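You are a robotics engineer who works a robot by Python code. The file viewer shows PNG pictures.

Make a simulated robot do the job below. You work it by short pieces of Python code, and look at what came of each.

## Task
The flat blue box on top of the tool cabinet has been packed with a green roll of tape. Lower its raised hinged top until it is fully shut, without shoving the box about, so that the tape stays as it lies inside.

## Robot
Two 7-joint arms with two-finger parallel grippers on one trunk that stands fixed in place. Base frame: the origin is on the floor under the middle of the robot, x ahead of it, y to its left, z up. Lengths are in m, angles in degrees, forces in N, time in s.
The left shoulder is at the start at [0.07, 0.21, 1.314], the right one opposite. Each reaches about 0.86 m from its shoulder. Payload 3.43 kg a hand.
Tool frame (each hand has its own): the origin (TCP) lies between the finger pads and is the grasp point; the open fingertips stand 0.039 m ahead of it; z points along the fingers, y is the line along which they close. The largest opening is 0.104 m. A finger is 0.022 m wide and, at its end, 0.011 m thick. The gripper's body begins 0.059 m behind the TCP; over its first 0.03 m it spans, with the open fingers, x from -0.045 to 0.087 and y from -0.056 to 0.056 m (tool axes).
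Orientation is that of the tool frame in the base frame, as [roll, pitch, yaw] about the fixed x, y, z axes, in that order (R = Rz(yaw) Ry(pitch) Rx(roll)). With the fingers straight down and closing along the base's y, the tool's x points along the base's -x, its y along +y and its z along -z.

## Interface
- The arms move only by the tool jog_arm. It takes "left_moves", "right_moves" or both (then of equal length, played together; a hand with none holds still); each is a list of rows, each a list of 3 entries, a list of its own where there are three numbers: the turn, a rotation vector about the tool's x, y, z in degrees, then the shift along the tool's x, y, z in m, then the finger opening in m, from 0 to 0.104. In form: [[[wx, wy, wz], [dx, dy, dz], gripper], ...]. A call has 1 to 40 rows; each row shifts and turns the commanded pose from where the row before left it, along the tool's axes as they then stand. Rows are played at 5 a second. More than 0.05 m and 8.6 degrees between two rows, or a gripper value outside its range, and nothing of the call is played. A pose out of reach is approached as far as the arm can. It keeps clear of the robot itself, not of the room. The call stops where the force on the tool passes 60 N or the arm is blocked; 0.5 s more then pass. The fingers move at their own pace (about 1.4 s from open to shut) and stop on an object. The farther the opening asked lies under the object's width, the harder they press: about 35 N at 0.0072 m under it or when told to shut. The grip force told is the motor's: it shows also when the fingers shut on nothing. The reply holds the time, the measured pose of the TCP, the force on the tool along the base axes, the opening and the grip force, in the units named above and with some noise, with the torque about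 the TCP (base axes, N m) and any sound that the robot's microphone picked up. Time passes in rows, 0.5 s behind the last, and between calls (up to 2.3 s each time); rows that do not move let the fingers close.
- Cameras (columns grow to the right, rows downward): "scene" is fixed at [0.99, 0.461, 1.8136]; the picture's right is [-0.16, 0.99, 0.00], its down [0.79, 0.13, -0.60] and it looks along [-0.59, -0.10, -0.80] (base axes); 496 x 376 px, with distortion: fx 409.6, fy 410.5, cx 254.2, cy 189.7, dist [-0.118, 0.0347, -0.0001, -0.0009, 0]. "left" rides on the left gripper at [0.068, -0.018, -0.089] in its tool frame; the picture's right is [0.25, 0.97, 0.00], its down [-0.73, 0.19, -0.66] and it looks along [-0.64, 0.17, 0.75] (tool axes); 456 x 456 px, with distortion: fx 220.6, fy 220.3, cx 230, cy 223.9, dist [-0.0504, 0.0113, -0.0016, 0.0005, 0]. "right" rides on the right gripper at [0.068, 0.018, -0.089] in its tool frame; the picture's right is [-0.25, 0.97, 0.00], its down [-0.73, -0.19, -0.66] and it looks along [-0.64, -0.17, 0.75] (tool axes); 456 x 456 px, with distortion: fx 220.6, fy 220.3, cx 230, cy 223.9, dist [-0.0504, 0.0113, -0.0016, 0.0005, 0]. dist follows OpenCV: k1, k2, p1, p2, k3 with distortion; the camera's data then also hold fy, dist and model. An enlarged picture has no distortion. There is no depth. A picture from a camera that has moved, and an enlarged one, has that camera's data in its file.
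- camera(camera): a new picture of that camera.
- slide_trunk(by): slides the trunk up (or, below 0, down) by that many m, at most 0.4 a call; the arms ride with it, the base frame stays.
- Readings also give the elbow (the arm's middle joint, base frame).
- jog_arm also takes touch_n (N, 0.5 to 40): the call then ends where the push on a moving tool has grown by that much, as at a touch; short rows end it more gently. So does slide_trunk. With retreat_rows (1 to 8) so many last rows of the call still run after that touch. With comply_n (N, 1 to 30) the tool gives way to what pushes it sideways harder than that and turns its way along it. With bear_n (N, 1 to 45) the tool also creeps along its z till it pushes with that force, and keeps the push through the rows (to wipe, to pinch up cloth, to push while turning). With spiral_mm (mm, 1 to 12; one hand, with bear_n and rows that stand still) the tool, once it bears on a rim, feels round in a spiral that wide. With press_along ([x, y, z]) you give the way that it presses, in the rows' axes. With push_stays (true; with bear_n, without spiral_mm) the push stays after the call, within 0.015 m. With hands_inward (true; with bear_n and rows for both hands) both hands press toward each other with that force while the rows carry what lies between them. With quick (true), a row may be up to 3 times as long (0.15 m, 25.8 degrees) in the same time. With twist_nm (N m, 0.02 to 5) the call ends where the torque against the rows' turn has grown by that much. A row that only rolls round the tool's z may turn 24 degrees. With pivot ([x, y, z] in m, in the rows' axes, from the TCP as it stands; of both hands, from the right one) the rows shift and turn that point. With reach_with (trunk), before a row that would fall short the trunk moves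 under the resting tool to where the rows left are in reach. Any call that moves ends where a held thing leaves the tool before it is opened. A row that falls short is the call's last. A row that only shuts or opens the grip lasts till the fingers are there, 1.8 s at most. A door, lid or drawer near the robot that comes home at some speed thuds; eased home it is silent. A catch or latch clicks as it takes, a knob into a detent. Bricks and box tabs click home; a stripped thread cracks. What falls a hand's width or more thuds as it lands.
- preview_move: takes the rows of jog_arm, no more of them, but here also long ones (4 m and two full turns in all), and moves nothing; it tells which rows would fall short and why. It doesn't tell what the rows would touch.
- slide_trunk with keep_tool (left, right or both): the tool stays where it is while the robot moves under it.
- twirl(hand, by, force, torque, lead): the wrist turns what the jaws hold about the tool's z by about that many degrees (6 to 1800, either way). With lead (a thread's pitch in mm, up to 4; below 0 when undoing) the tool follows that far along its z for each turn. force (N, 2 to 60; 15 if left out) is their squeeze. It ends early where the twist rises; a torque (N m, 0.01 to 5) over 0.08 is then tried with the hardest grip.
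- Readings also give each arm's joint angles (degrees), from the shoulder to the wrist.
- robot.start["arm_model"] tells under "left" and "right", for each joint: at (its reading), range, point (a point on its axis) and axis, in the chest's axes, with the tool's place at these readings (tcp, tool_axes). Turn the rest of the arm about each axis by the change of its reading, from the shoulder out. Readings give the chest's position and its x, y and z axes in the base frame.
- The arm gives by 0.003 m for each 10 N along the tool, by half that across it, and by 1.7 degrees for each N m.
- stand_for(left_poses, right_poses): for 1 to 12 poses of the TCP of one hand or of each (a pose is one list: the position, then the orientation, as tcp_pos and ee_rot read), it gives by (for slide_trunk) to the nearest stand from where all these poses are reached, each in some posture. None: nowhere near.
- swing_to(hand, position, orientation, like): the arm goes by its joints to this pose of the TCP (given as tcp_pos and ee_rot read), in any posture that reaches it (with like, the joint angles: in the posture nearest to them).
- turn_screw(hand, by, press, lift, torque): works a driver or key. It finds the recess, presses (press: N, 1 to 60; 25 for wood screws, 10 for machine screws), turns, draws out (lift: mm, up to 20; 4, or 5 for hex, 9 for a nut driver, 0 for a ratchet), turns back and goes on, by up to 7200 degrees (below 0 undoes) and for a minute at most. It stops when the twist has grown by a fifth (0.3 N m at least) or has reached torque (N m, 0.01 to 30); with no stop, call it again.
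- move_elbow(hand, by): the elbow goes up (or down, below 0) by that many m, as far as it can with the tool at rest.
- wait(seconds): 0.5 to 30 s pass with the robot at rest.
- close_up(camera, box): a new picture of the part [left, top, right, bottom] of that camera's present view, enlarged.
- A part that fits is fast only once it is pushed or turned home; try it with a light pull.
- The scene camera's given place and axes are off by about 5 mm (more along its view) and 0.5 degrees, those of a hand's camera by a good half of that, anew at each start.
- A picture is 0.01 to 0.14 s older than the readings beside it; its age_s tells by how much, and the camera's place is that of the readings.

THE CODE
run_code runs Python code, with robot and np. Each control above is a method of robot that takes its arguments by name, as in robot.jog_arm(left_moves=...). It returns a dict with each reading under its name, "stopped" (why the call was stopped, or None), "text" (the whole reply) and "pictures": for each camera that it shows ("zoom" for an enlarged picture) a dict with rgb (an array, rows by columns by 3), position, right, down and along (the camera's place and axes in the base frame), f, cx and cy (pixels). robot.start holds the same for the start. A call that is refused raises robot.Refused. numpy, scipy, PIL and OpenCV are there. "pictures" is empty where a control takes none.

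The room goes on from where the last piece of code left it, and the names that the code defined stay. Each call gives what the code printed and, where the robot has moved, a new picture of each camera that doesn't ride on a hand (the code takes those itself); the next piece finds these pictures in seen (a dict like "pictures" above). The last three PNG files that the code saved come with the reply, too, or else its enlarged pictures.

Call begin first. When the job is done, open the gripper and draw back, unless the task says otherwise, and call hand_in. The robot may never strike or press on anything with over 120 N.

Request:
begin()

```text
The code runs in /workdir/runs/start0.
time: 0.0
left_tcp_pos: [0.4052, 0.4856, 1.2894]
left_ee_rot: [-179.9, -0.2, 180.0]
left_contact_force: [-0.4, -0.6, 0.2]
left_ft_torque: [-0.03, 0.02, -0.01]
left_width: 0.1042
left_grip_force: 0.0
left_joint angles: [-12.8, 137.8, 7.3, 94.7, -73.8, 45.0, 110.4]
left_elbow: [0.1596, 0.4481, 1.5669]
right_tcp_pos: [0.4454, 0.0394, 1.319]
right_ee_rot: [-179.9, 0.0, 180.0]
right_contact_force: [-0.5, 0.5, 0.2]
right_ft_torque: [0.02, -0.01, 0.03]
right_width: 0.1042
right_grip_force: 0.1
right_joint angles: [136.1, -1.2, -101.3, 83.9, -83.7, 47.0, 173.1]
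right_elbow: [0.3208, -0.1719, 1.5647]
trunk travel left (down, up): [-0.809, 0.131]
chest position: [0.0058, 0.0025, 1.3145]
chest axes: [[1.0, 0.0002, -0.0033], [-0.0002, 1.0, -0.0021], [0.0033, 0.0021, 1.0]]
at 0 s; pictures: scene
```

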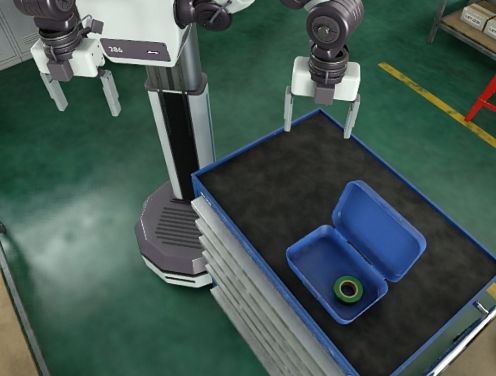

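```python
from PIL import Image
import cv2
def save(p,name,scale=1):
    im=Image.fromarray(p['rgb'])
    if scale!=1: im=im.resize((im.width*scale,im.height*scale),Image.LANCZOS)
    im.save(name)
print(robot.start.keys())
print({k:v for k,v in robot.start['pictures']['scene'].items() if k!='rgb'})
z=robot.close_up(camera='scene',box=[270,165,445,335])
Z0=z['pictures']['zoom']; print({k:v for k,v in Z0.items() if k!='rgb'}, Z0['rgb'].shape)
save(Z0,'z0.png')
l=robot.camera(camera='left'); L0=l['pictures']['left']; save(L0,'l0.png',2)
print({k:v for k,v in L0.items() if k!='rgb'})
r=robot.camera(camera='right'); R0=r['pictures']['right']; save(R0,'r0.png',2)
print(robot.start['arm_model'])
```

```text
dict_keys(['stopped', 'text', 'time', 'left_tcp_pos', 'left_ee_rot', 'left_contact_force', 'left_ft_torque', 'left_width', 'left_grip_force', 'left_joint angles', 'left_elbow', 'right_tcp_pos', 'right_ee_rot', 'right_contact_force', 'right_ft_torque', 'right_width', 'right_grip_force', 'right_joint angles', 'right_elbow', 'trunk travel left (down, up)', 'chest position', 'chest axes', 'pictures', 'arm_model'])
{'position': array([0.99  , 0.461 , 1.8136]), 'right': array([-0.1589,  0.9873,  0.    ]), 'down': array([ 0.789 ,  0.127 , -0.6011]), 'along': array([-0.5935, -0.0955, -0.7992]), 'f': 409.6, 'cx': 254.2, 'cy': 189.7, 'fy': 410.5, 'dist': array([-1.18e-01,  3.47e-02, -1.00e-04, -9.00e-04,  0.00e+00]), 'model': 'radial', 'age_s': 0.043}
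{'position': array([0.99  , 0.461 , 1.8136]), 'right': array([-0.1589,  0.9873,  0.    ]), 'down': array([ 0.789 ,  0.127 , -0.6011]), 'along': array([-0.5935, -0.0955, -0.7992]), 'f': 871.2, 'cx': 19.5, 'cy': 53.8, 'age_s': 0.043} (375, 496, 3)
{'position': array([0.3398, 0.4676, 1.378 ]), 'right': array([-0.2495,  0.9684,  0.0011]), 'down': array([0.7316, 0.1878, 0.6554]), 'along': array([ 0.6345,  0.1643, -0.7553]), 'f': 220.6, 'cx': 230.0, 'cy': 223.9, 'fy': 220.3, 'dist': array([-0.0504,  0.0113, -0.0016,  0.0005,  0.    ]), 'model': 'radial', 'age_s': 0.027}
{'left': {'at': [-12.81, 137.8, 7.32, 94.68, -73.83, 45.03, 110.35], 'range': [[-66.0, 170.0], [-23.0, 147.0], [-147.0, 147.0], [2.0, 144.0], [-84.0, 84.0], [-115.0, 115.0], [-172.0, 172.0]], 'point': [[0.0657, 0.1361, 0.0007], [0.0657, 0.2067, 0.0009], [0.0829, 0.2781, 0.0781], [0.1531, 0.4419, 0.2541], [0.3769, 0.4288, 0.2328], [0.3958, 0.4792, 0.1795], [0.3961, 0.4794, 0.1245]], 'axis': [[0.0, -1.0, -0.0021], [0.9758, 0.0005, -0.2186], [-0.1619, -0.6702, -0.7243], [-0.0212, 0.7362, -0.6764], [-0.2418, -0.6603, -0.7111], [-0.9376, 0.3476, -0.004], [-0.0054, -0.0033, 1.0]], 'slides': [False, False, False, False, False, False, False], 'tcp': [0.3969, 0.4799, -0.02], 'tool_axes': [[-1.0, -0.0002, -0.0054], [-0.0002, 1.0, 0.0033], [0.0054, 0.0033, -1.0]]}, 'right': {'at': [136.13, -1.22, -101.26, 83.94, -83.68, 46.97, 173.12], 'range': [[-66.0, 170.0], [-23.0, 147.0], [-147.0, 147.0], [2.0, 144.0], [-84.0, 84.0], [-115.0, 115.0], [-172.0, 172.0]], 'point': [[0.0657, -0.1416, 0.0002], [0.0657, -0.2123, 0.0], [0.1393, -0.2102, 0.077], [0.3148, -0.1755, 0.2523], [0.3796, 0.04, 0.2587], [0.4348, 0.0336, 0.2074], [0.4351, 0.0338, 0.1524]], 'axis': [[0.0, -1.0, -0.0021], [0.7231, 0.0015, -0.6907], [0.6906, 0.0198, 0.723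], [-0.7121, 0.1938, 0.6748], [0.6733, -0.0838, 0.7346], [0.1193, 0.9928, 0.0039], [0.0058, 0.0032, -1.0]], 'slides': [False, False, False, False, False, False, False], 'tcp': [0.436, 0.0342, 0.0079], 'tool_axes': [[-1.0, -0.0004, -0.0058], [-0.0004, 1.0, 0.0032], [0.0058, 0.0032, -1.0]]}}
at 0 s; pictures: z0.png, l0.png, r0.png
```

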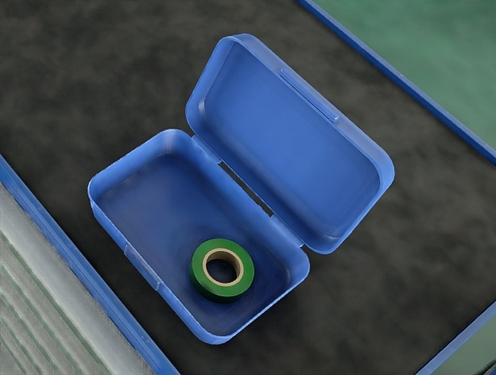

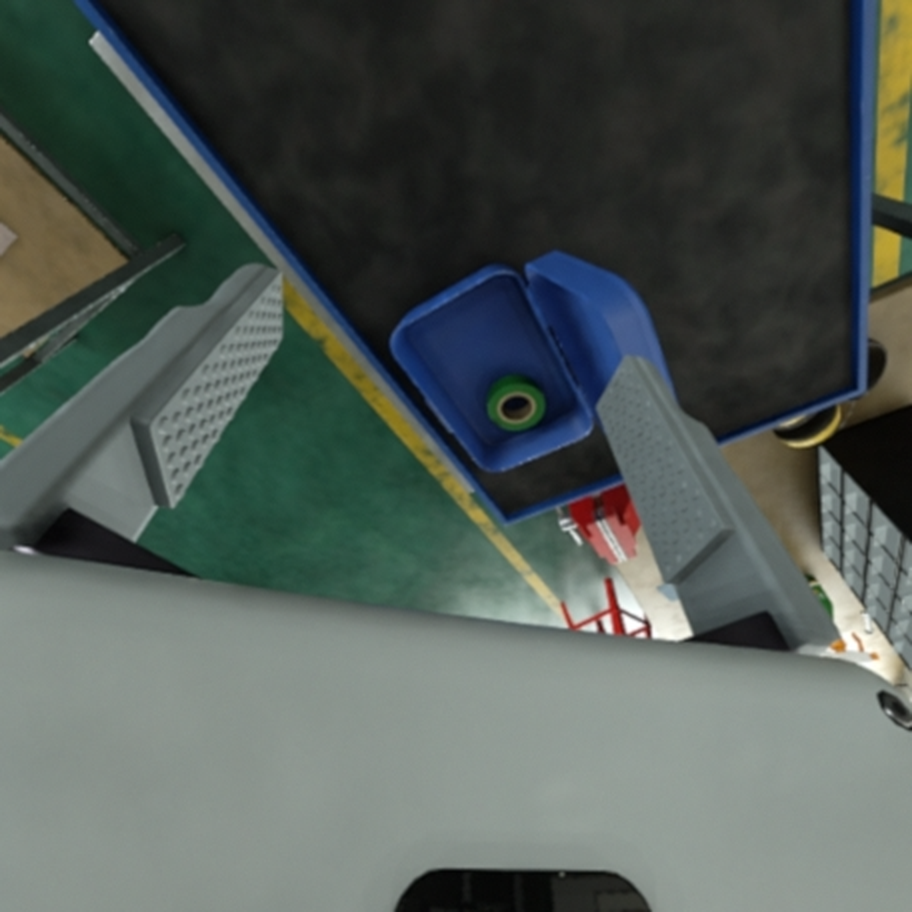

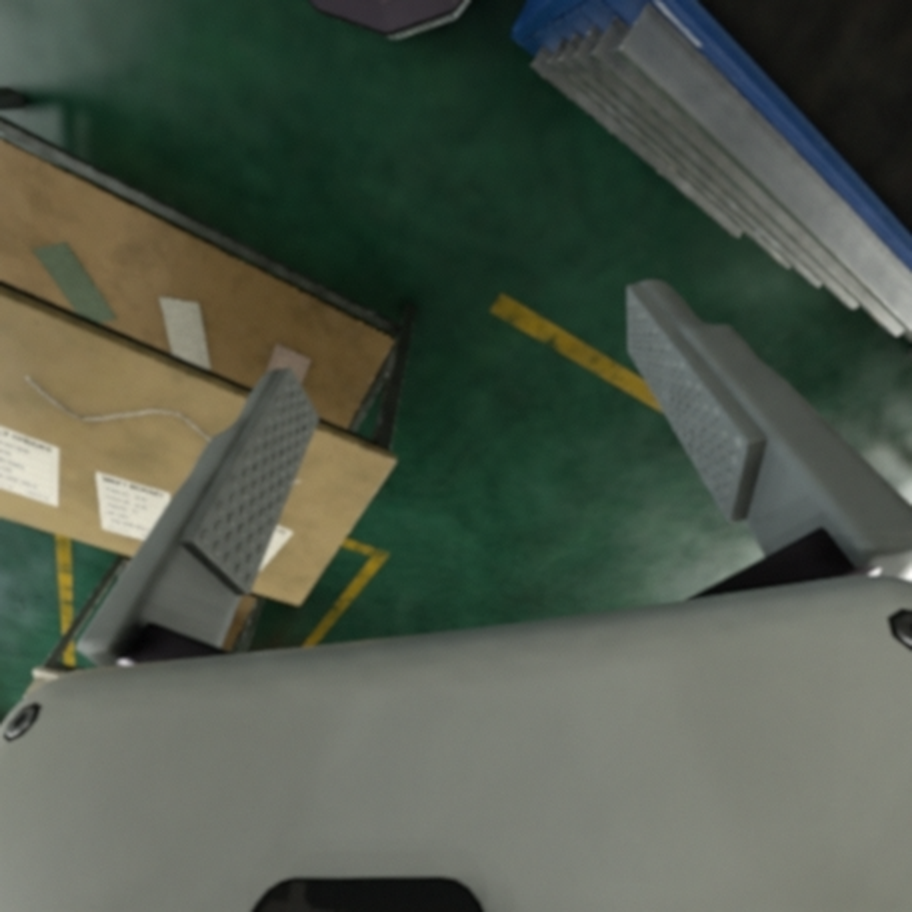

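```python
from scipy.spatial.transform import Rotation as Rot
def ray(p,u,v):
    fy=p.get('fy',p['f'])
    if 'dist' in p and p['dist'] is not None:
        K=np.array([[p['f'],0,p['cx']],[0,fy,p['cy']],[0,0,1.]])
        x,y=cv2.undistortPoints(np.array([[[u,v]]],float),K,np.array(p['dist'],float))[0,0]
    else:
        x,y=(u-p['cx'])/p['f'],(v-p['cy'])/fy
    d=np.array(p['along'])+x*np.array(p['right'])+y*np.array(p['down'])
    return np.array(p['position']),d/np.linalg.norm(d)
def proj(p,X):
    X=np.atleast_2d(X)-np.array(p['position'])
    c=np.stack([X@p['right'],X@p['down'],X@p['along']],1)
    fy=p.get('fy',p['f'])
    K=np.array([[p['f'],0,p['cx']],[0,fy,p['cy']],[0,0,1.]])
    d=np.array(p['dist'],float) if 'dist' in p and p['dist'] is not None else np.zeros(5)
    return cv2.projectPoints(c,np.zeros(3),np.zeros(3),K,d)[0][:,0]
def tri(*obs):
    A=np.zeros((3,3));b=np.zeros(3);rs=[]
    for p,u,v in obs:
        o,d=ray(p,u,v);M=np.eye(3)-np.outer(d,d);A+=M;b+=M@o;rs.append((o,M))
    X=np.linalg.solve(A,b)
    return X,[float(np.linalg.norm(M@(X-o))) for o,M in rs]
def onz(p,u,v,z):
    o,d=ray(p,u,v);return o+d*(z-o[2])/d[2]
np.set_printoptions(precision=4,suppress=True)
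z=robot.close_up(camera='left',box=[185,110,350,250])
ZL0=z['pictures']['zoom']; print({k:v for k,v in ZL0.items() if k!='rgb'}, ZL0['rgb'].shape)
save(ZL0,'zl0.png',2); save(Z0,'z0.png',2)
print(tri((Z0,222.5,267),(L0,516/2,403/2)))
```

```text
{'position': array([0.3398, 0.4676, 1.378 ]), 'right': array([-0.2495,  0.9684,  0.0011]), 'down': array([0.7316, 0.1878, 0.6554]), 'along': array([ 0.6345,  0.1643, -0.7553]), 'f': 597.1, 'cx': 123.5, 'cy': 349.6, 'age_s': 0.027} (456, 456, 3)
(array([0.6015, 0.6045, 0.9711]), [0.003948578732433496, 0.003948578732433402])
at 0 s; pictures: zl0.png, z0.png
```

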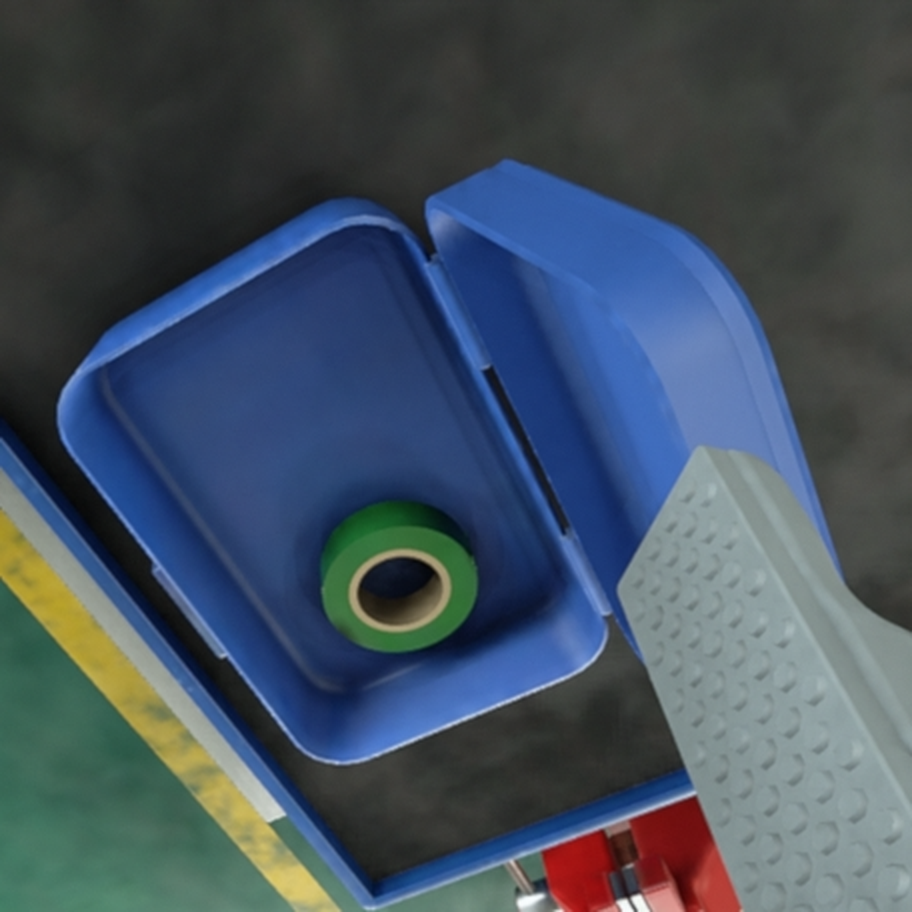

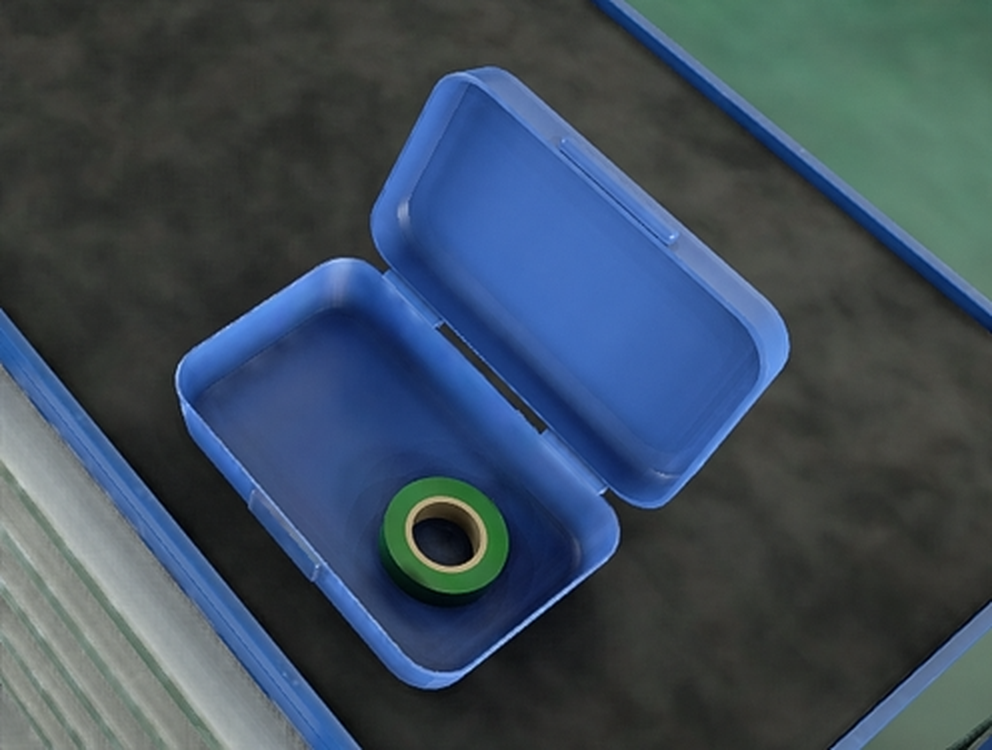

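```python
pairs={'h1a':((387,272),(432,260)),'h1b':((441,325),(488,367)),'h2a':((545,432),(568,533)),'h2b':((606,492),(607,612)),
'ca':((255,490),(157,568)),'cb':((320,568),(224,655)),'tape':((446,534),(400,590))}
for k,(a,b) in pairs.items():
    print(k,tri((Z0,a[0]/2-.25,a[1]/2-.25),(ZL0,b[0]/2-.25,b[1]/2-.25)))
S0=robot.start['pictures']['scene']
save(S0,'s0.png',3)
```

```text
h1a (array([0.4647, 0.5654, 0.9963]), [0.003905307677647423, 0.0039053076776473486])
h1b (array([0.4942, 0.5957, 0.9972]), [0.0033286358846282608, 0.0033286358846285956])
h2a (array([0.5493, 0.6502, 0.9969]), [0.003162605938664226, 0.003162605938664338])
h2b (array([0.5788, 0.6798, 0.9984]), [0.0029749359897442806, 0.0029749359897444333])
ca (array([0.6039, 0.5044, 0.9965]), [0.004404717420563162, 0.004404717420563322])
cb (array([0.6398, 0.5396, 0.9959]), [0.004196508515843901, 0.004196508515844142])
tape (array([0.6035, 0.6044, 0.9765]), [0.0033536958091267438, 0.003353695809126748])
at 0 s; pictures: s0.png
```

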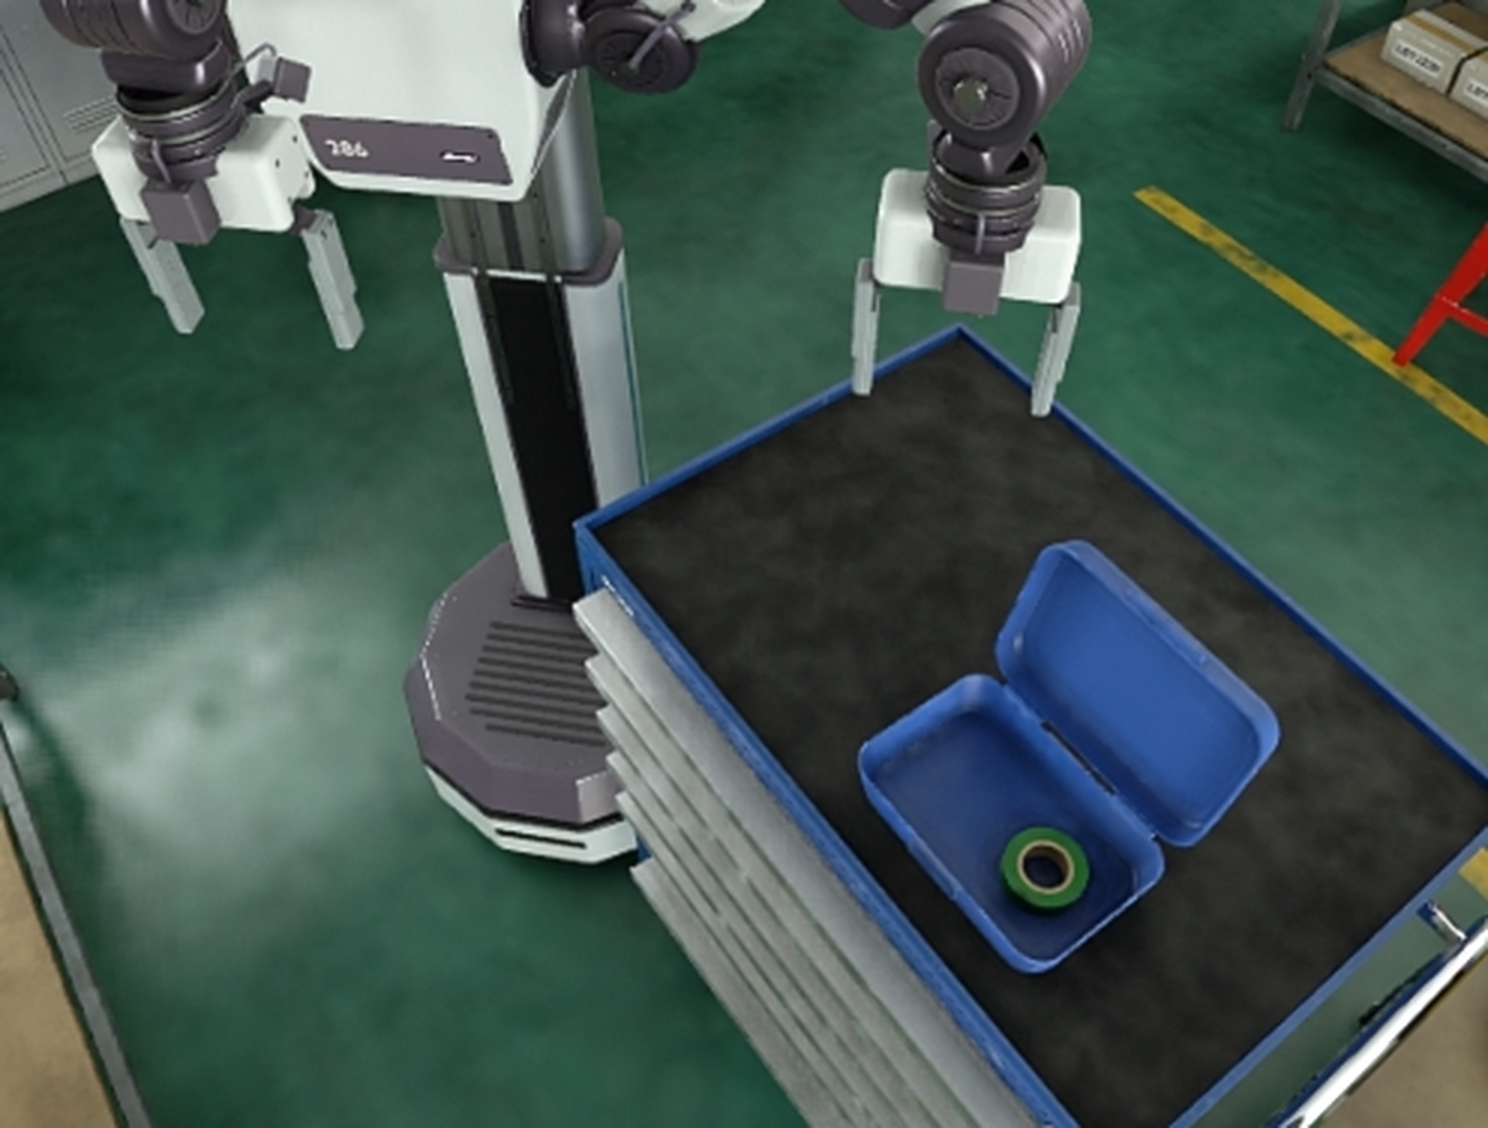

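```python
state={'r':robot.wait(seconds=0.5)}
def pose(h='left',r=None):
    r=r or state['r']
    return np.array(r[h+'_tcp_pos']),Rot.from_euler('xyz',r[h+'_ee_rot'],degrees=True).as_matrix()
def rows_between(p0,R0,p1,R1,g,ds=0.02,da=5):
    rv=Rot.from_matrix(R0.T@R1).as_rotvec()
    n=int(max(1,np.ceil(np.linalg.norm(p1-p0)/ds),np.ceil(np.degrees(np.linalg.norm(rv))/da)))
    rows=[];R=R0
    for i in range(n):
        rows.append([list(map(float,np.degrees(rv/n))),list(map(float,R.T@((p1-p0)/n))),float(g)])
        R=R@Rot.from_rotvec(rv/n).as_matrix()
    return rows
def show(r,h='left'):
    print('t',r['time'],'stopped',r['stopped'],'pos',r[h+'_tcp_pos'],'rot',r[h+'_ee_rot'],'F',r[h+'_contact_force'],'T',r[h+'_ft_torque'],'w',r[h+'_width'],'gf',r[h+'_grip_force'],'J',r[h+'_joint angles'],'el',r[h+'_elbow'])
    for ln in r['text'].split('\n'):
        if not (ln.startswith('left_') or ln.startswith('right_') or ln.startswith('time') or ln.startswith('chest') or ln.startswith('trunk')): print('   >',ln)
def go(p1,R1,g,h='left',ds=0.02,da=5,**kw):
    p0,R0=pose(h)
    rows=rows_between(p0,R0,np.array(p1,float),R1,g,ds,da)
    r=robot.jog_arm(**{h+'_moves':rows},**kw); state['r']=r; show(r,h); return r
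def prev(p1,R1,g,h='left'):
    p0,R0=pose(h)
    print(robot.preview_move(**{h+'_moves':rows_between(p0,R0,np.array(p1,float),R1,g,0.04,8)})['text'])
A=np.array([1,1,0])/2**.5; B=np.array([1,-1,0])/2**.5; UP=np.array([0,0,1.])
H=np.array([0.5218,0.6227,0.997])
def W(a,b,z): return H+a*A+b*B+z*UP
def toB(X): d=np.array(X)-H; return np.array([d@A,d@B,d[2]])
def Rxz(x,z):
    z=z/np.linalg.norm(z); x=x-z*(x@z); x=x/np.linalg.norm(x); return np.stack([x,np.cross(z,x),z],1)
Rd=Rxz(-A,-UP)
print(Rot.from_matrix(Rd).as_euler('xyz',degrees=True))
prev(W(-0.2,0.02,0.2),Rd,0.104)
prev(W(-0.05,0.12,0.22),Rd,0.104)
prev(W(-0.05,-0.12,0.22),Rd,0.104)
```

```text
[-180.    0. -135.]
every row is in reach
left hand would fall short: row 6 (row 6: joint 2, 5 at its end (1 is at the shoulder); short by 0.019 m and 4.0 degrees; another posture of the arm reaches the last pose; with reach_with the robot looks for a place from which the rows are in reach)
every row is in reach
at 1 s; pictures: scene
```

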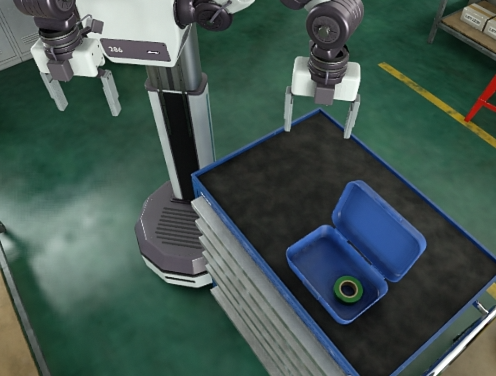

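```python
go(W(-0.22,0.0,0.15),Rd,0.104)
L1=robot.camera(camera='left')['pictures']['left']; save(L1,'l1.png',2)
```

```text
t 3.0 stopped None pos [0.3679, 0.4669, 1.146] rot [-179.7, 0.1, -135.0] F [0.4, 0.6, -0.1] T [0.02, 0.0, 0.01] w 0.1042 gf 0.1 J [-13.8, 120.2, 6.6, 116.1, -68.0, 21.9, 171.0] el [0.1438, 0.5157, 1.4827]
   > left joints allow a turn about the tool's z of: [350.0, 0.0]
at 3 s; pictures: scene, l1.png
```

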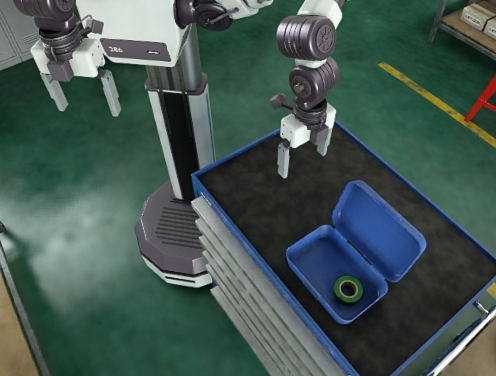

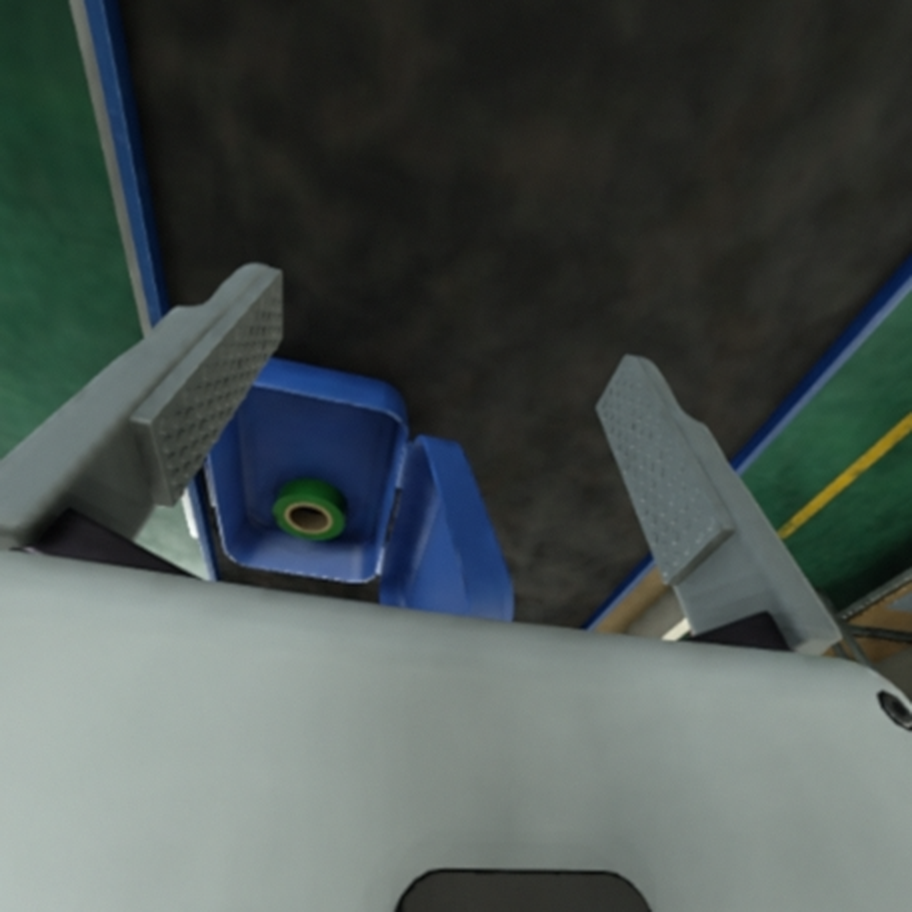

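```python
rows=[[[0,0,15],[0,0,0],0.104] for i in range(12)]
print(robot.preview_move(left_moves=rows)['text'])
r=robot.jog_arm(left_moves=rows); state['r']=r; show(r)
def Rtilt(t,roll=0):
    # t: degrees from straight down toward +A ; roll about A (positive = top goes toward +B)
    t=np.radians(t)
    R=Rxz(A*np.cos(t)+UP*np.sin(t),-UP*np.cos(t)+A*np.sin(t))
    ax=np.cross(UP,B)
    return Rot.from_rotvec(ax*np.radians(roll)).as_matrix()@R
for t in (45,60,75,90):
    print(t); prev(W(-0.2,0.0,0.13),Rtilt(t),0.104)
L2=robot.camera(camera='left')['pictures']['left']; save(L2,'l2.png',2)
```

```text
every row is in reach
t 6.7 stopped None pos [0.3653, 0.4656, 1.1476] rot [-180.0, -0.3, 45.2] F [0.0, 0.1, 0.5] T [0.03, -0.01, 0.02] w 0.1042 gf 0.1 J [-12.8, 130.1, -5.4, 117.6, -52.7, 24.6, -5.9] el [0.1488, 0.4793, 1.5287]
   > left joints allow a turn about the tool's z of: [170.0, -180.0]
45
every row is in reach
60
left hand would fall short: row 7, 8 (row 7: joint 2, 4 at its end (1 is at the shoulder); short by 0.002 m and 7.0 degrees; the last pose is in reach with the trunk moved by 0.05 m; with reach_with the robot looks for a place from which the rows are in reach)
75
left hand would fall short: row 7, 8, 9, 10 (row 7: joint 2, 4 at its end (1 is at the shoulder); short by 0.002 m and 7.0 degrees; the last pose is in reach with the trunk moved by 0.05 m; with reach_with the robot looks for a place from which the rows are in reach)
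90
left hand would fall short: row 7, 8, 9, 10, 11, 12 (row 7: joint 2, 4 at its end (1 is at the shoulder); short by 0.002 m and 7.0 degrees; another posture of the arm reaches the last pose; with reach_with the robot looks for a place from which the rows are in reach)
at 7 s; pictures: scene, l2.png
```

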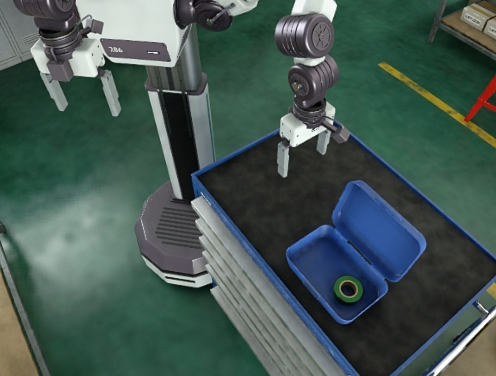

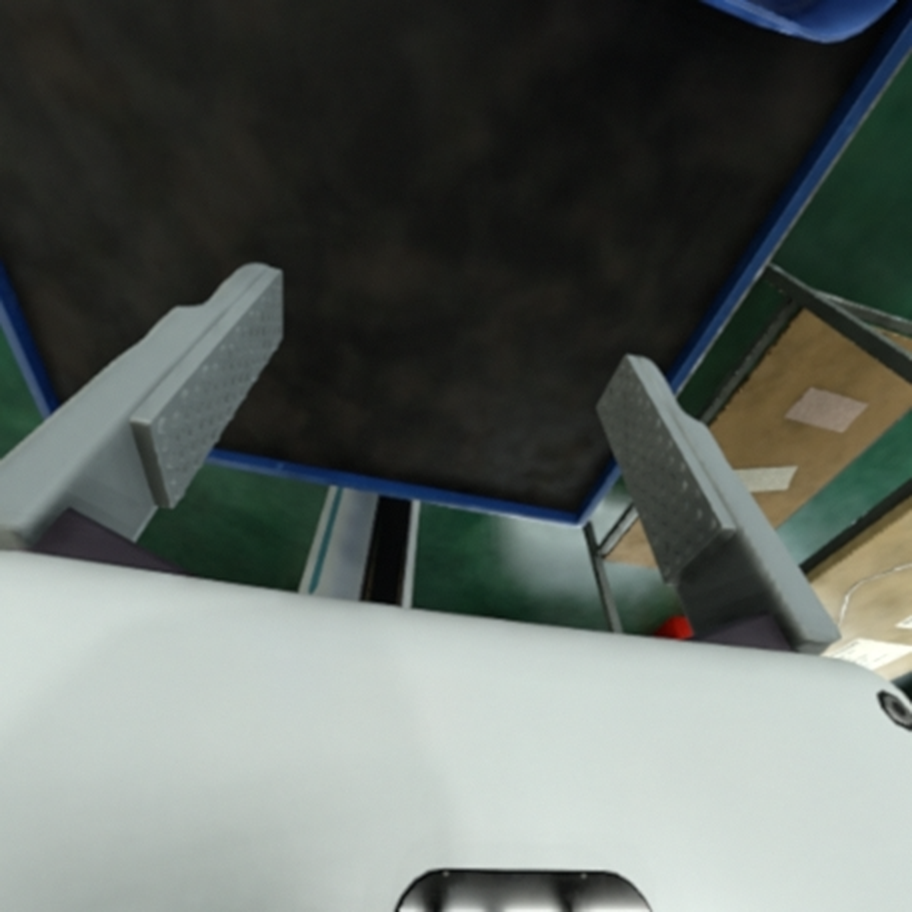

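```python
r=robot.slide_trunk(by=0.1); state['r']=r; show(r)
for t in (45,60,75,90):
    print(t); prev(W(-0.18,0.0,0.13),Rtilt(t),0.104)
```

```text
t 8.5 stopped None pos [0.3666, 0.466, 1.2462] rot [-179.9, -0.2, 45.2] F [0.0, -0.1, -0.4] T [-0.05, -0.02, -0.01] w 0.1042 gf 0.0 J [-12.9, 130.1, -5.4, 117.6, -52.6, 24.5, -5.9] el [0.1495, 0.4817, 1.6273]
45
every row is in reach
60
left hand would fall short: row 8 (row 8: joint 2 at its end (1 is at the shoulder); short by 0.013 m and 6.0 degrees; another posture of the arm reaches the last pose; with reach_with the robot looks for a place from which the rows are in reach)
75
left hand would fall short: row 8, 9, 10 (row 8: joint 2 at its end (1 is at the shoulder); short by 0.011 m and 7.0 degrees; another posture of the arm reaches the last pose; with reach_with the robot looks for a place from which the rows are in reach)
90
left hand would fall short: row 8, 9, 10, 11, 12 (row 8: joint 2, 4 at its end (1 is at the shoulder); short by 0.009 m and 7.0 degrees; another posture of the arm reaches the last pose; with reach_with the robot looks for a place from which the rows are in reach)
at 9 s; pictures: scene
```

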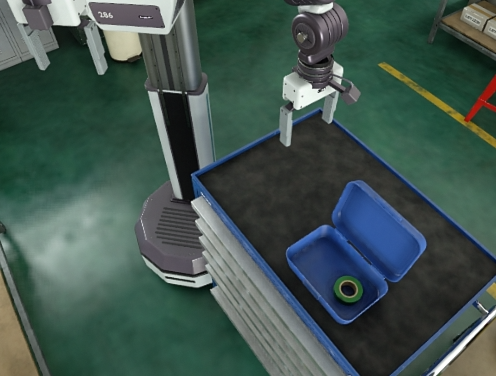

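```python
from scipy.optimize import least_squares
AM=robot.start['arm_model']
def fk(q,h='left',chest=None,full=False):
    m=AM[h]; Rm=np.eye(3); t=np.zeros(3); pts=[]
    for i in range(7):
        p=np.array(m['point'][i]); ax=np.array(m['axis'][i]); ax=ax/np.linalg.norm(ax)
        pts.append(Rm@p+t)
        Ri=Rot.from_rotvec(ax*np.radians(q[i]-m['at'][i])).as_matrix()
        t=t+Rm@(p-Ri@p); Rm=Rm@Ri
    P=Rm@np.array(m['tcp'])+t; Rt=Rm@np.array(m['tool_axes']).T
    c=np.array(state['r']['chest position']) if chest is None else chest
    C=np.array(state['r']['chest axes']).T
    if full: return c+C@P,C@Rt,[c+C@x for x in pts]
    return c+C@P,C@Rt
r=state['r']; P,Rr=fk(r['left_joint angles']); print(P,Rot.from_matrix(Rr).as_euler('xyz',degrees=True),r['chest position'])
def ik(p,R,q0,h='left',chest=None,w=0.0002,margin=3):
    rg=np.array(AM[h]['range']); lo=rg[:,0]+margin; hi=rg[:,1]-margin
    q0=np.clip(q0,lo+.01,hi-.01)
    def f(q):
        P,Rr=fk(q,h,chest)
        return np.r_[(P-p)*10,Rot.from_matrix(R.T@Rr).as_rotvec(),w*(q-q0)/10]
    s=least_squares(f,q0,bounds=(lo,hi),max_nfev=80)
    return s.x,np.linalg.norm(s.fun[:6])
rng=np.random.default_rng(0)
rg=np.array(AM['left']['range'])
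for t in (60,90):
  for i in range(10):
    q,e=ik(W(-0.18,0,0.13),Rtilt(t),rng.uniform(rg[:,0],rg[:,1])*0.6)
    if e<0.01: print(t,q.round(0),fk(q,full=True)[2][3])
```

```text
[0.362  0.4627 1.2497] [179.9784  -0.3719  45.1763] [0.0041, 0.0025, 1.4138]
60 [ 65. -20. 122. 133. -47. -68. 136.] [0.3739 0.112  1.2555]
60 [ 67. -19. 124. 133. -50. -68. 136.] [0.38   0.1179 1.2639]
60 [-14.  68.   1. 133. -61. -84. -35.] [0.0671 0.5398 1.2806]
60 [ 43.  87. -78. 133. -29. -83. -38.] [0.1094 0.5619 1.3809]
60 [-14.  72.  -2. 133. -56. -84. -36.] [0.0711 0.546  1.2972]
90 [ 48. -20. 126. 120. -76. -25. 161.] [0.3118 0.1108 1.1714]
90 [ 48. -20. 126. 120. -76. -25. 161.] [0.3118 0.1108 1.1714]
at 9 s; pictures: none, as the robot has not moved
```

```python
prev(W(-0.10,0.02,0.21),Rtilt(45),0.104)
go(W(-0.10,0.02,0.21),Rtilt(45),0.104)
L3=robot.camera(camera='left')['pictures']['left']; save(L3,'l3.png',2)
```

```text
every row is in reach
t 10.8 stopped None pos [0.4647, 0.5388, 1.2089] rot [179.6, -44.8, 45.2] F [-0.2, 0.2, -0.2] T [-0.03, 0.01, 0.0] w 0.1042 gf 0.1 J [-30.0, 126.5, -1.7, 121.5, -43.5, -35.5, 0.1] el [0.2025, 0.4933, 1.5806]
   > left joints allow a turn about the tool's z of: [180.0, -180.0]
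at 11 s; pictures: scene, l3.png
```

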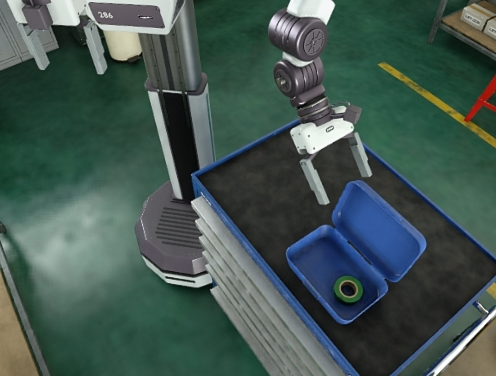

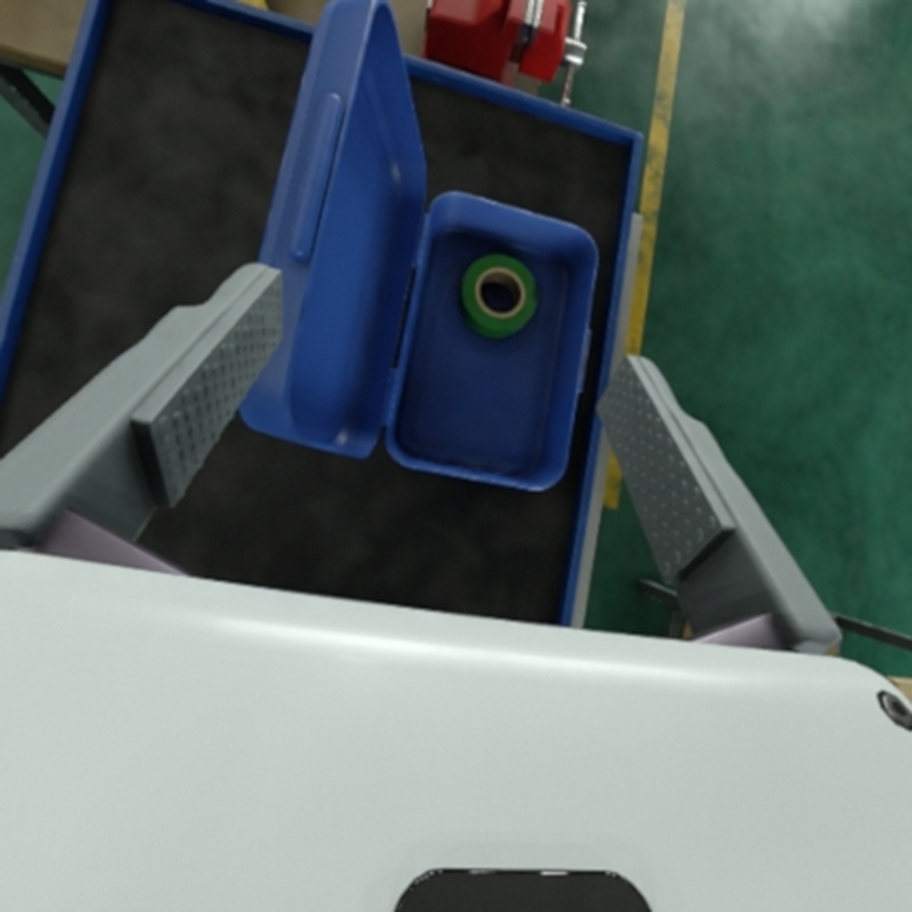

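```python
ZL3=robot.close_up(camera='left',box=[80,0,330,250])['pictures']['zoom']; save(ZL3,'zl3.png',2)
prev(W(-0.06,0.12,0.19),Rtilt(45),0.104)
go(W(-0.06,0.12,0.19),Rtilt(45),0.104)
L4=robot.camera(camera='left')['pictures']['left']; save(L4,'l4.png',2)
```

```text
every row is in reach
t 12.7 stopped None pos [0.5632, 0.4948, 1.1878] rot [-180.0, -45.1, 44.8] F [-0.3, 0.4, 0.5] T [-0.01, -0.03, -0.03] w 0.1042 gf 0.1 J [-52.3, 136.2, 19.3, 105.5, -48.3, -29.6, 6.8] el [0.2966, 0.4488, 1.5517]
   > left joints allow a turn about the tool's z of: [180.0, -170.0]
at 13 s; pictures: scene, zl3.png, l4.png
```

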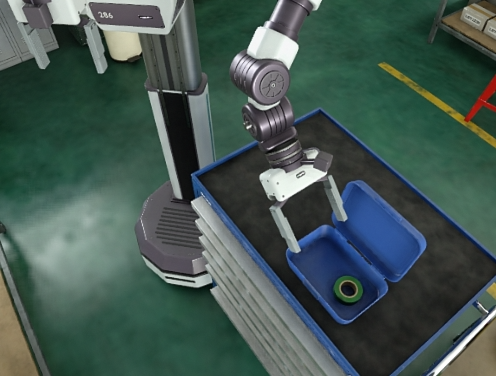

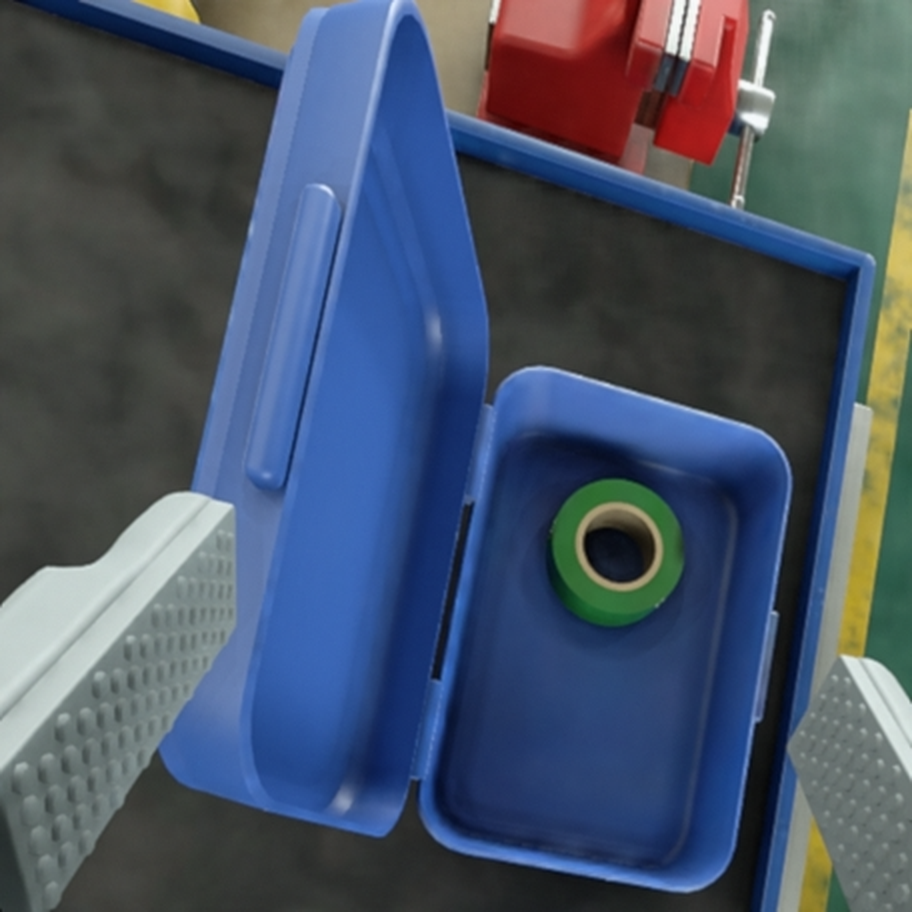

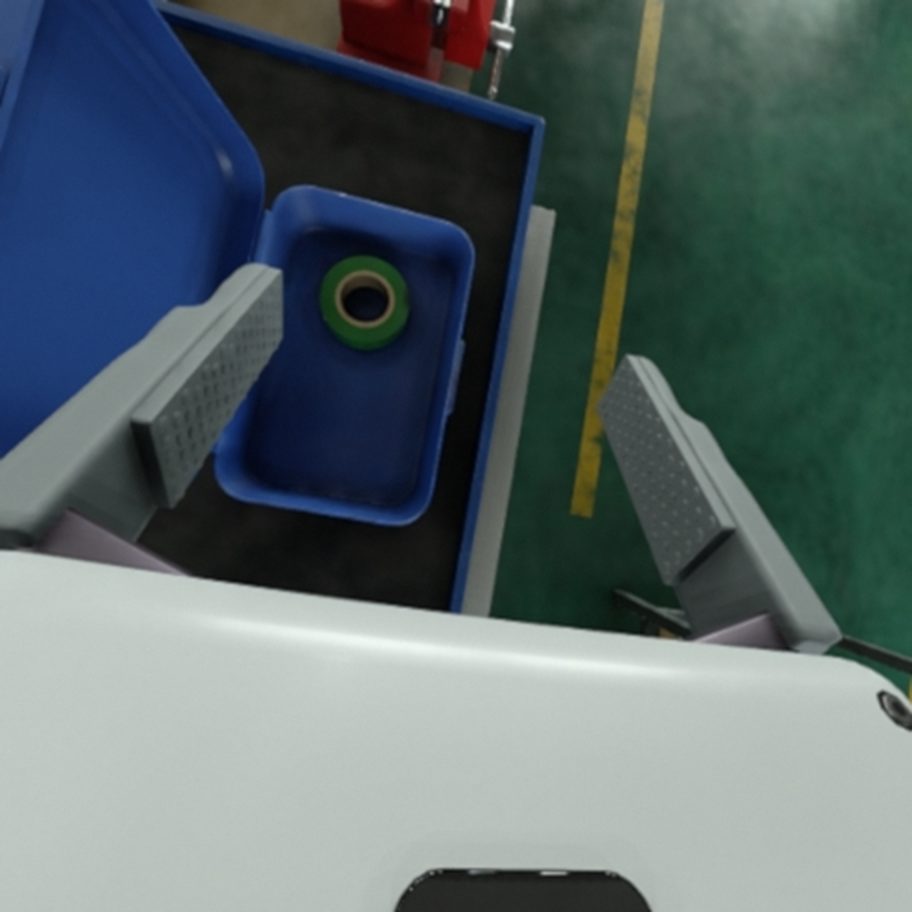

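```python
def h2(p,u,v): return (p,u/2-.25,v/2-.25)
obs={'h1a':[h2(Z0,387,272),h2(ZL0,432,260),h2(ZL3,418,778)],
'h1b':[h2(Z0,441,325),h2(ZL0,488,367),h2(ZL3,436,680)],
'h2a':[h2(Z0,545,432),h2(ZL0,568,533),h2(ZL3,468,503)],
'h2b':[h2(Z0,606,492),h2(ZL0,607,612),h2(ZL3,489,406),h2(L4,268,210)],
'ca':[h2(Z0,255,490),h2(ZL0,157,568),h2(ZL3,759,720),h2(L4,451,413)],
'cb':[h2(Z0,320,568),h2(ZL0,224,655),h2(ZL3,776,613),h2(L4,463,341)],
'tape':[h2(Z0,446,534),h2(ZL0,400,590),h2(ZL3,619,546),h2(L4,365,299)],
'taba':[h2(Z0,565,141),h2(ZL3,268,484)],'tabb':[h2(Z0,677,237),h2(ZL3,322,188)]}
for k,o in obs.items():
    X,e=tri(*o); print(k,X,toB(X),np.round(e,4))
    if len(o)>2:
        X,e=tri(*o[1:]); print('    hand only',toB(X),np.round(e,4))
```

```text
h1a [0.4647 0.5656 0.9962] [-0.0807 -0.     -0.0008] [0.0037 0.0042 0.0005]
    hand only [-0.0799  0.0016 -0.0086] [0.002 0.002]
h1b [0.4941 0.5959 0.9971] [-0.0385 -0.0006  0.0001] [0.0032 0.0035 0.0003]
    hand only [-0.0373  0.0008 -0.0061] [0.0017 0.0017]
h2a [0.549  0.6509 0.9968] [ 0.0392 -0.0007 -0.0002] [0.0024 0.0039 0.0015]
    hand only [ 0.0425  0.0004 -0.0071] [0.0026 0.0026]
h2b [0.5781 0.681  1.0006] [ 0.081  -0.0014  0.0036] [0.0014 0.005  0.0012 0.0037]
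    hand only [ 0.0763 -0.0006  0.0101] [0.0047 0.0019 0.0029]
ca [0.6041 0.5041 0.9978] [-0.0256  0.1421  0.0008] [0.0046 0.0044 0.002  0.0013]
    hand only [-0.0264  0.1434 -0.0002] [0.0027 0.0025 0.002 ]
cb [0.6401 0.54   0.9974] [0.0252 0.1421 0.0004] [0.0036 0.0049 0.002  0.0018]
    hand only [ 0.0246  0.1431 -0.0002] [0.0037 0.0021 0.003 ]
tape [0.6032 0.6058 0.9779] [ 0.0456  0.0695 -0.0191] [0.0017 0.0051 0.0018 0.0031]
    hand only [ 0.043   0.0694 -0.0151] [0.0047 0.0024 0.0029]
taba [0.4651 0.6323 1.1344] [-0.0333 -0.0469  0.1374] [0.0002 0.0002]
tabb [0.5148 0.6821 1.139 ] [ 0.0371 -0.0469  0.142 ] [0.0011 0.0011]
at 13 s; pictures: none, as the robot has not moved
```

```python
def rrect(La,b0,b1,rc,n=8):
    pts=[]
    for (ca,cb,s) in [(La-rc,b1-rc,0),(-La+rc,b1-rc,90),(-La+rc,b0+rc,180),(La-rc,b0+rc,270)]:
        for t in np.radians(np.linspace(s,s+90,n)): pts.append((ca+rc*np.cos(t),cb+rc*np.sin(t)))
    pts.append(pts[0]); pts=np.array(pts)
    out=[]
    for i in range(len(pts)-1):
        for s in np.linspace(0,1,6,endpoint=False): out.append(pts[i]*(1-s)+pts[i+1]*s)
    return np.array(out)
def lidpt(a,r,n,th):
    t=np.radians(th); return W(a,r*np.cos(t)-n*np.sin(t),r*np.sin(t)+n*np.cos(t))
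M=dict(La=0.108,b0=0.002,b1=0.140,rc=0.024,D=0.03,Hb=0.04)
def overlay(p,th,name,sc=2):
    im=np.array(Image.fromarray(p['rgb']).resize((p['rgb'].shape[1]*sc,p['rgb'].shape[0]*sc),Image.LANCZOS))
    rr=rrect(M['La'],M['b0'],M['b1'],M['rc'])
    for X,c in [([W(a,b,0) for a,b in rr],(255,0,0)),([W(a,b,-M['Hb']) for a,b in rr],(255,128,0)),([lidpt(a,b,0,th) for a,b in rr],(255,255,0)),([lidpt(a,b,M['D'],th) for a,b in rr],(0,255,255))]:
        uv=(proj(p,np.array(X))+.5)*sc-.5
        cv2.polylines(im,[np.round(uv*8).astype(np.int32)],True,c,1,cv2.LINE_AA,3)
    Image.fromarray(im).save(name)
overlay(Z0,106,'o1.png');overlay(ZL0,106,'o2.png');overlay(ZL3,106,'o3.png')
```

```text
at 13 s; pictures: o1.png, o2.png, o3.png
```

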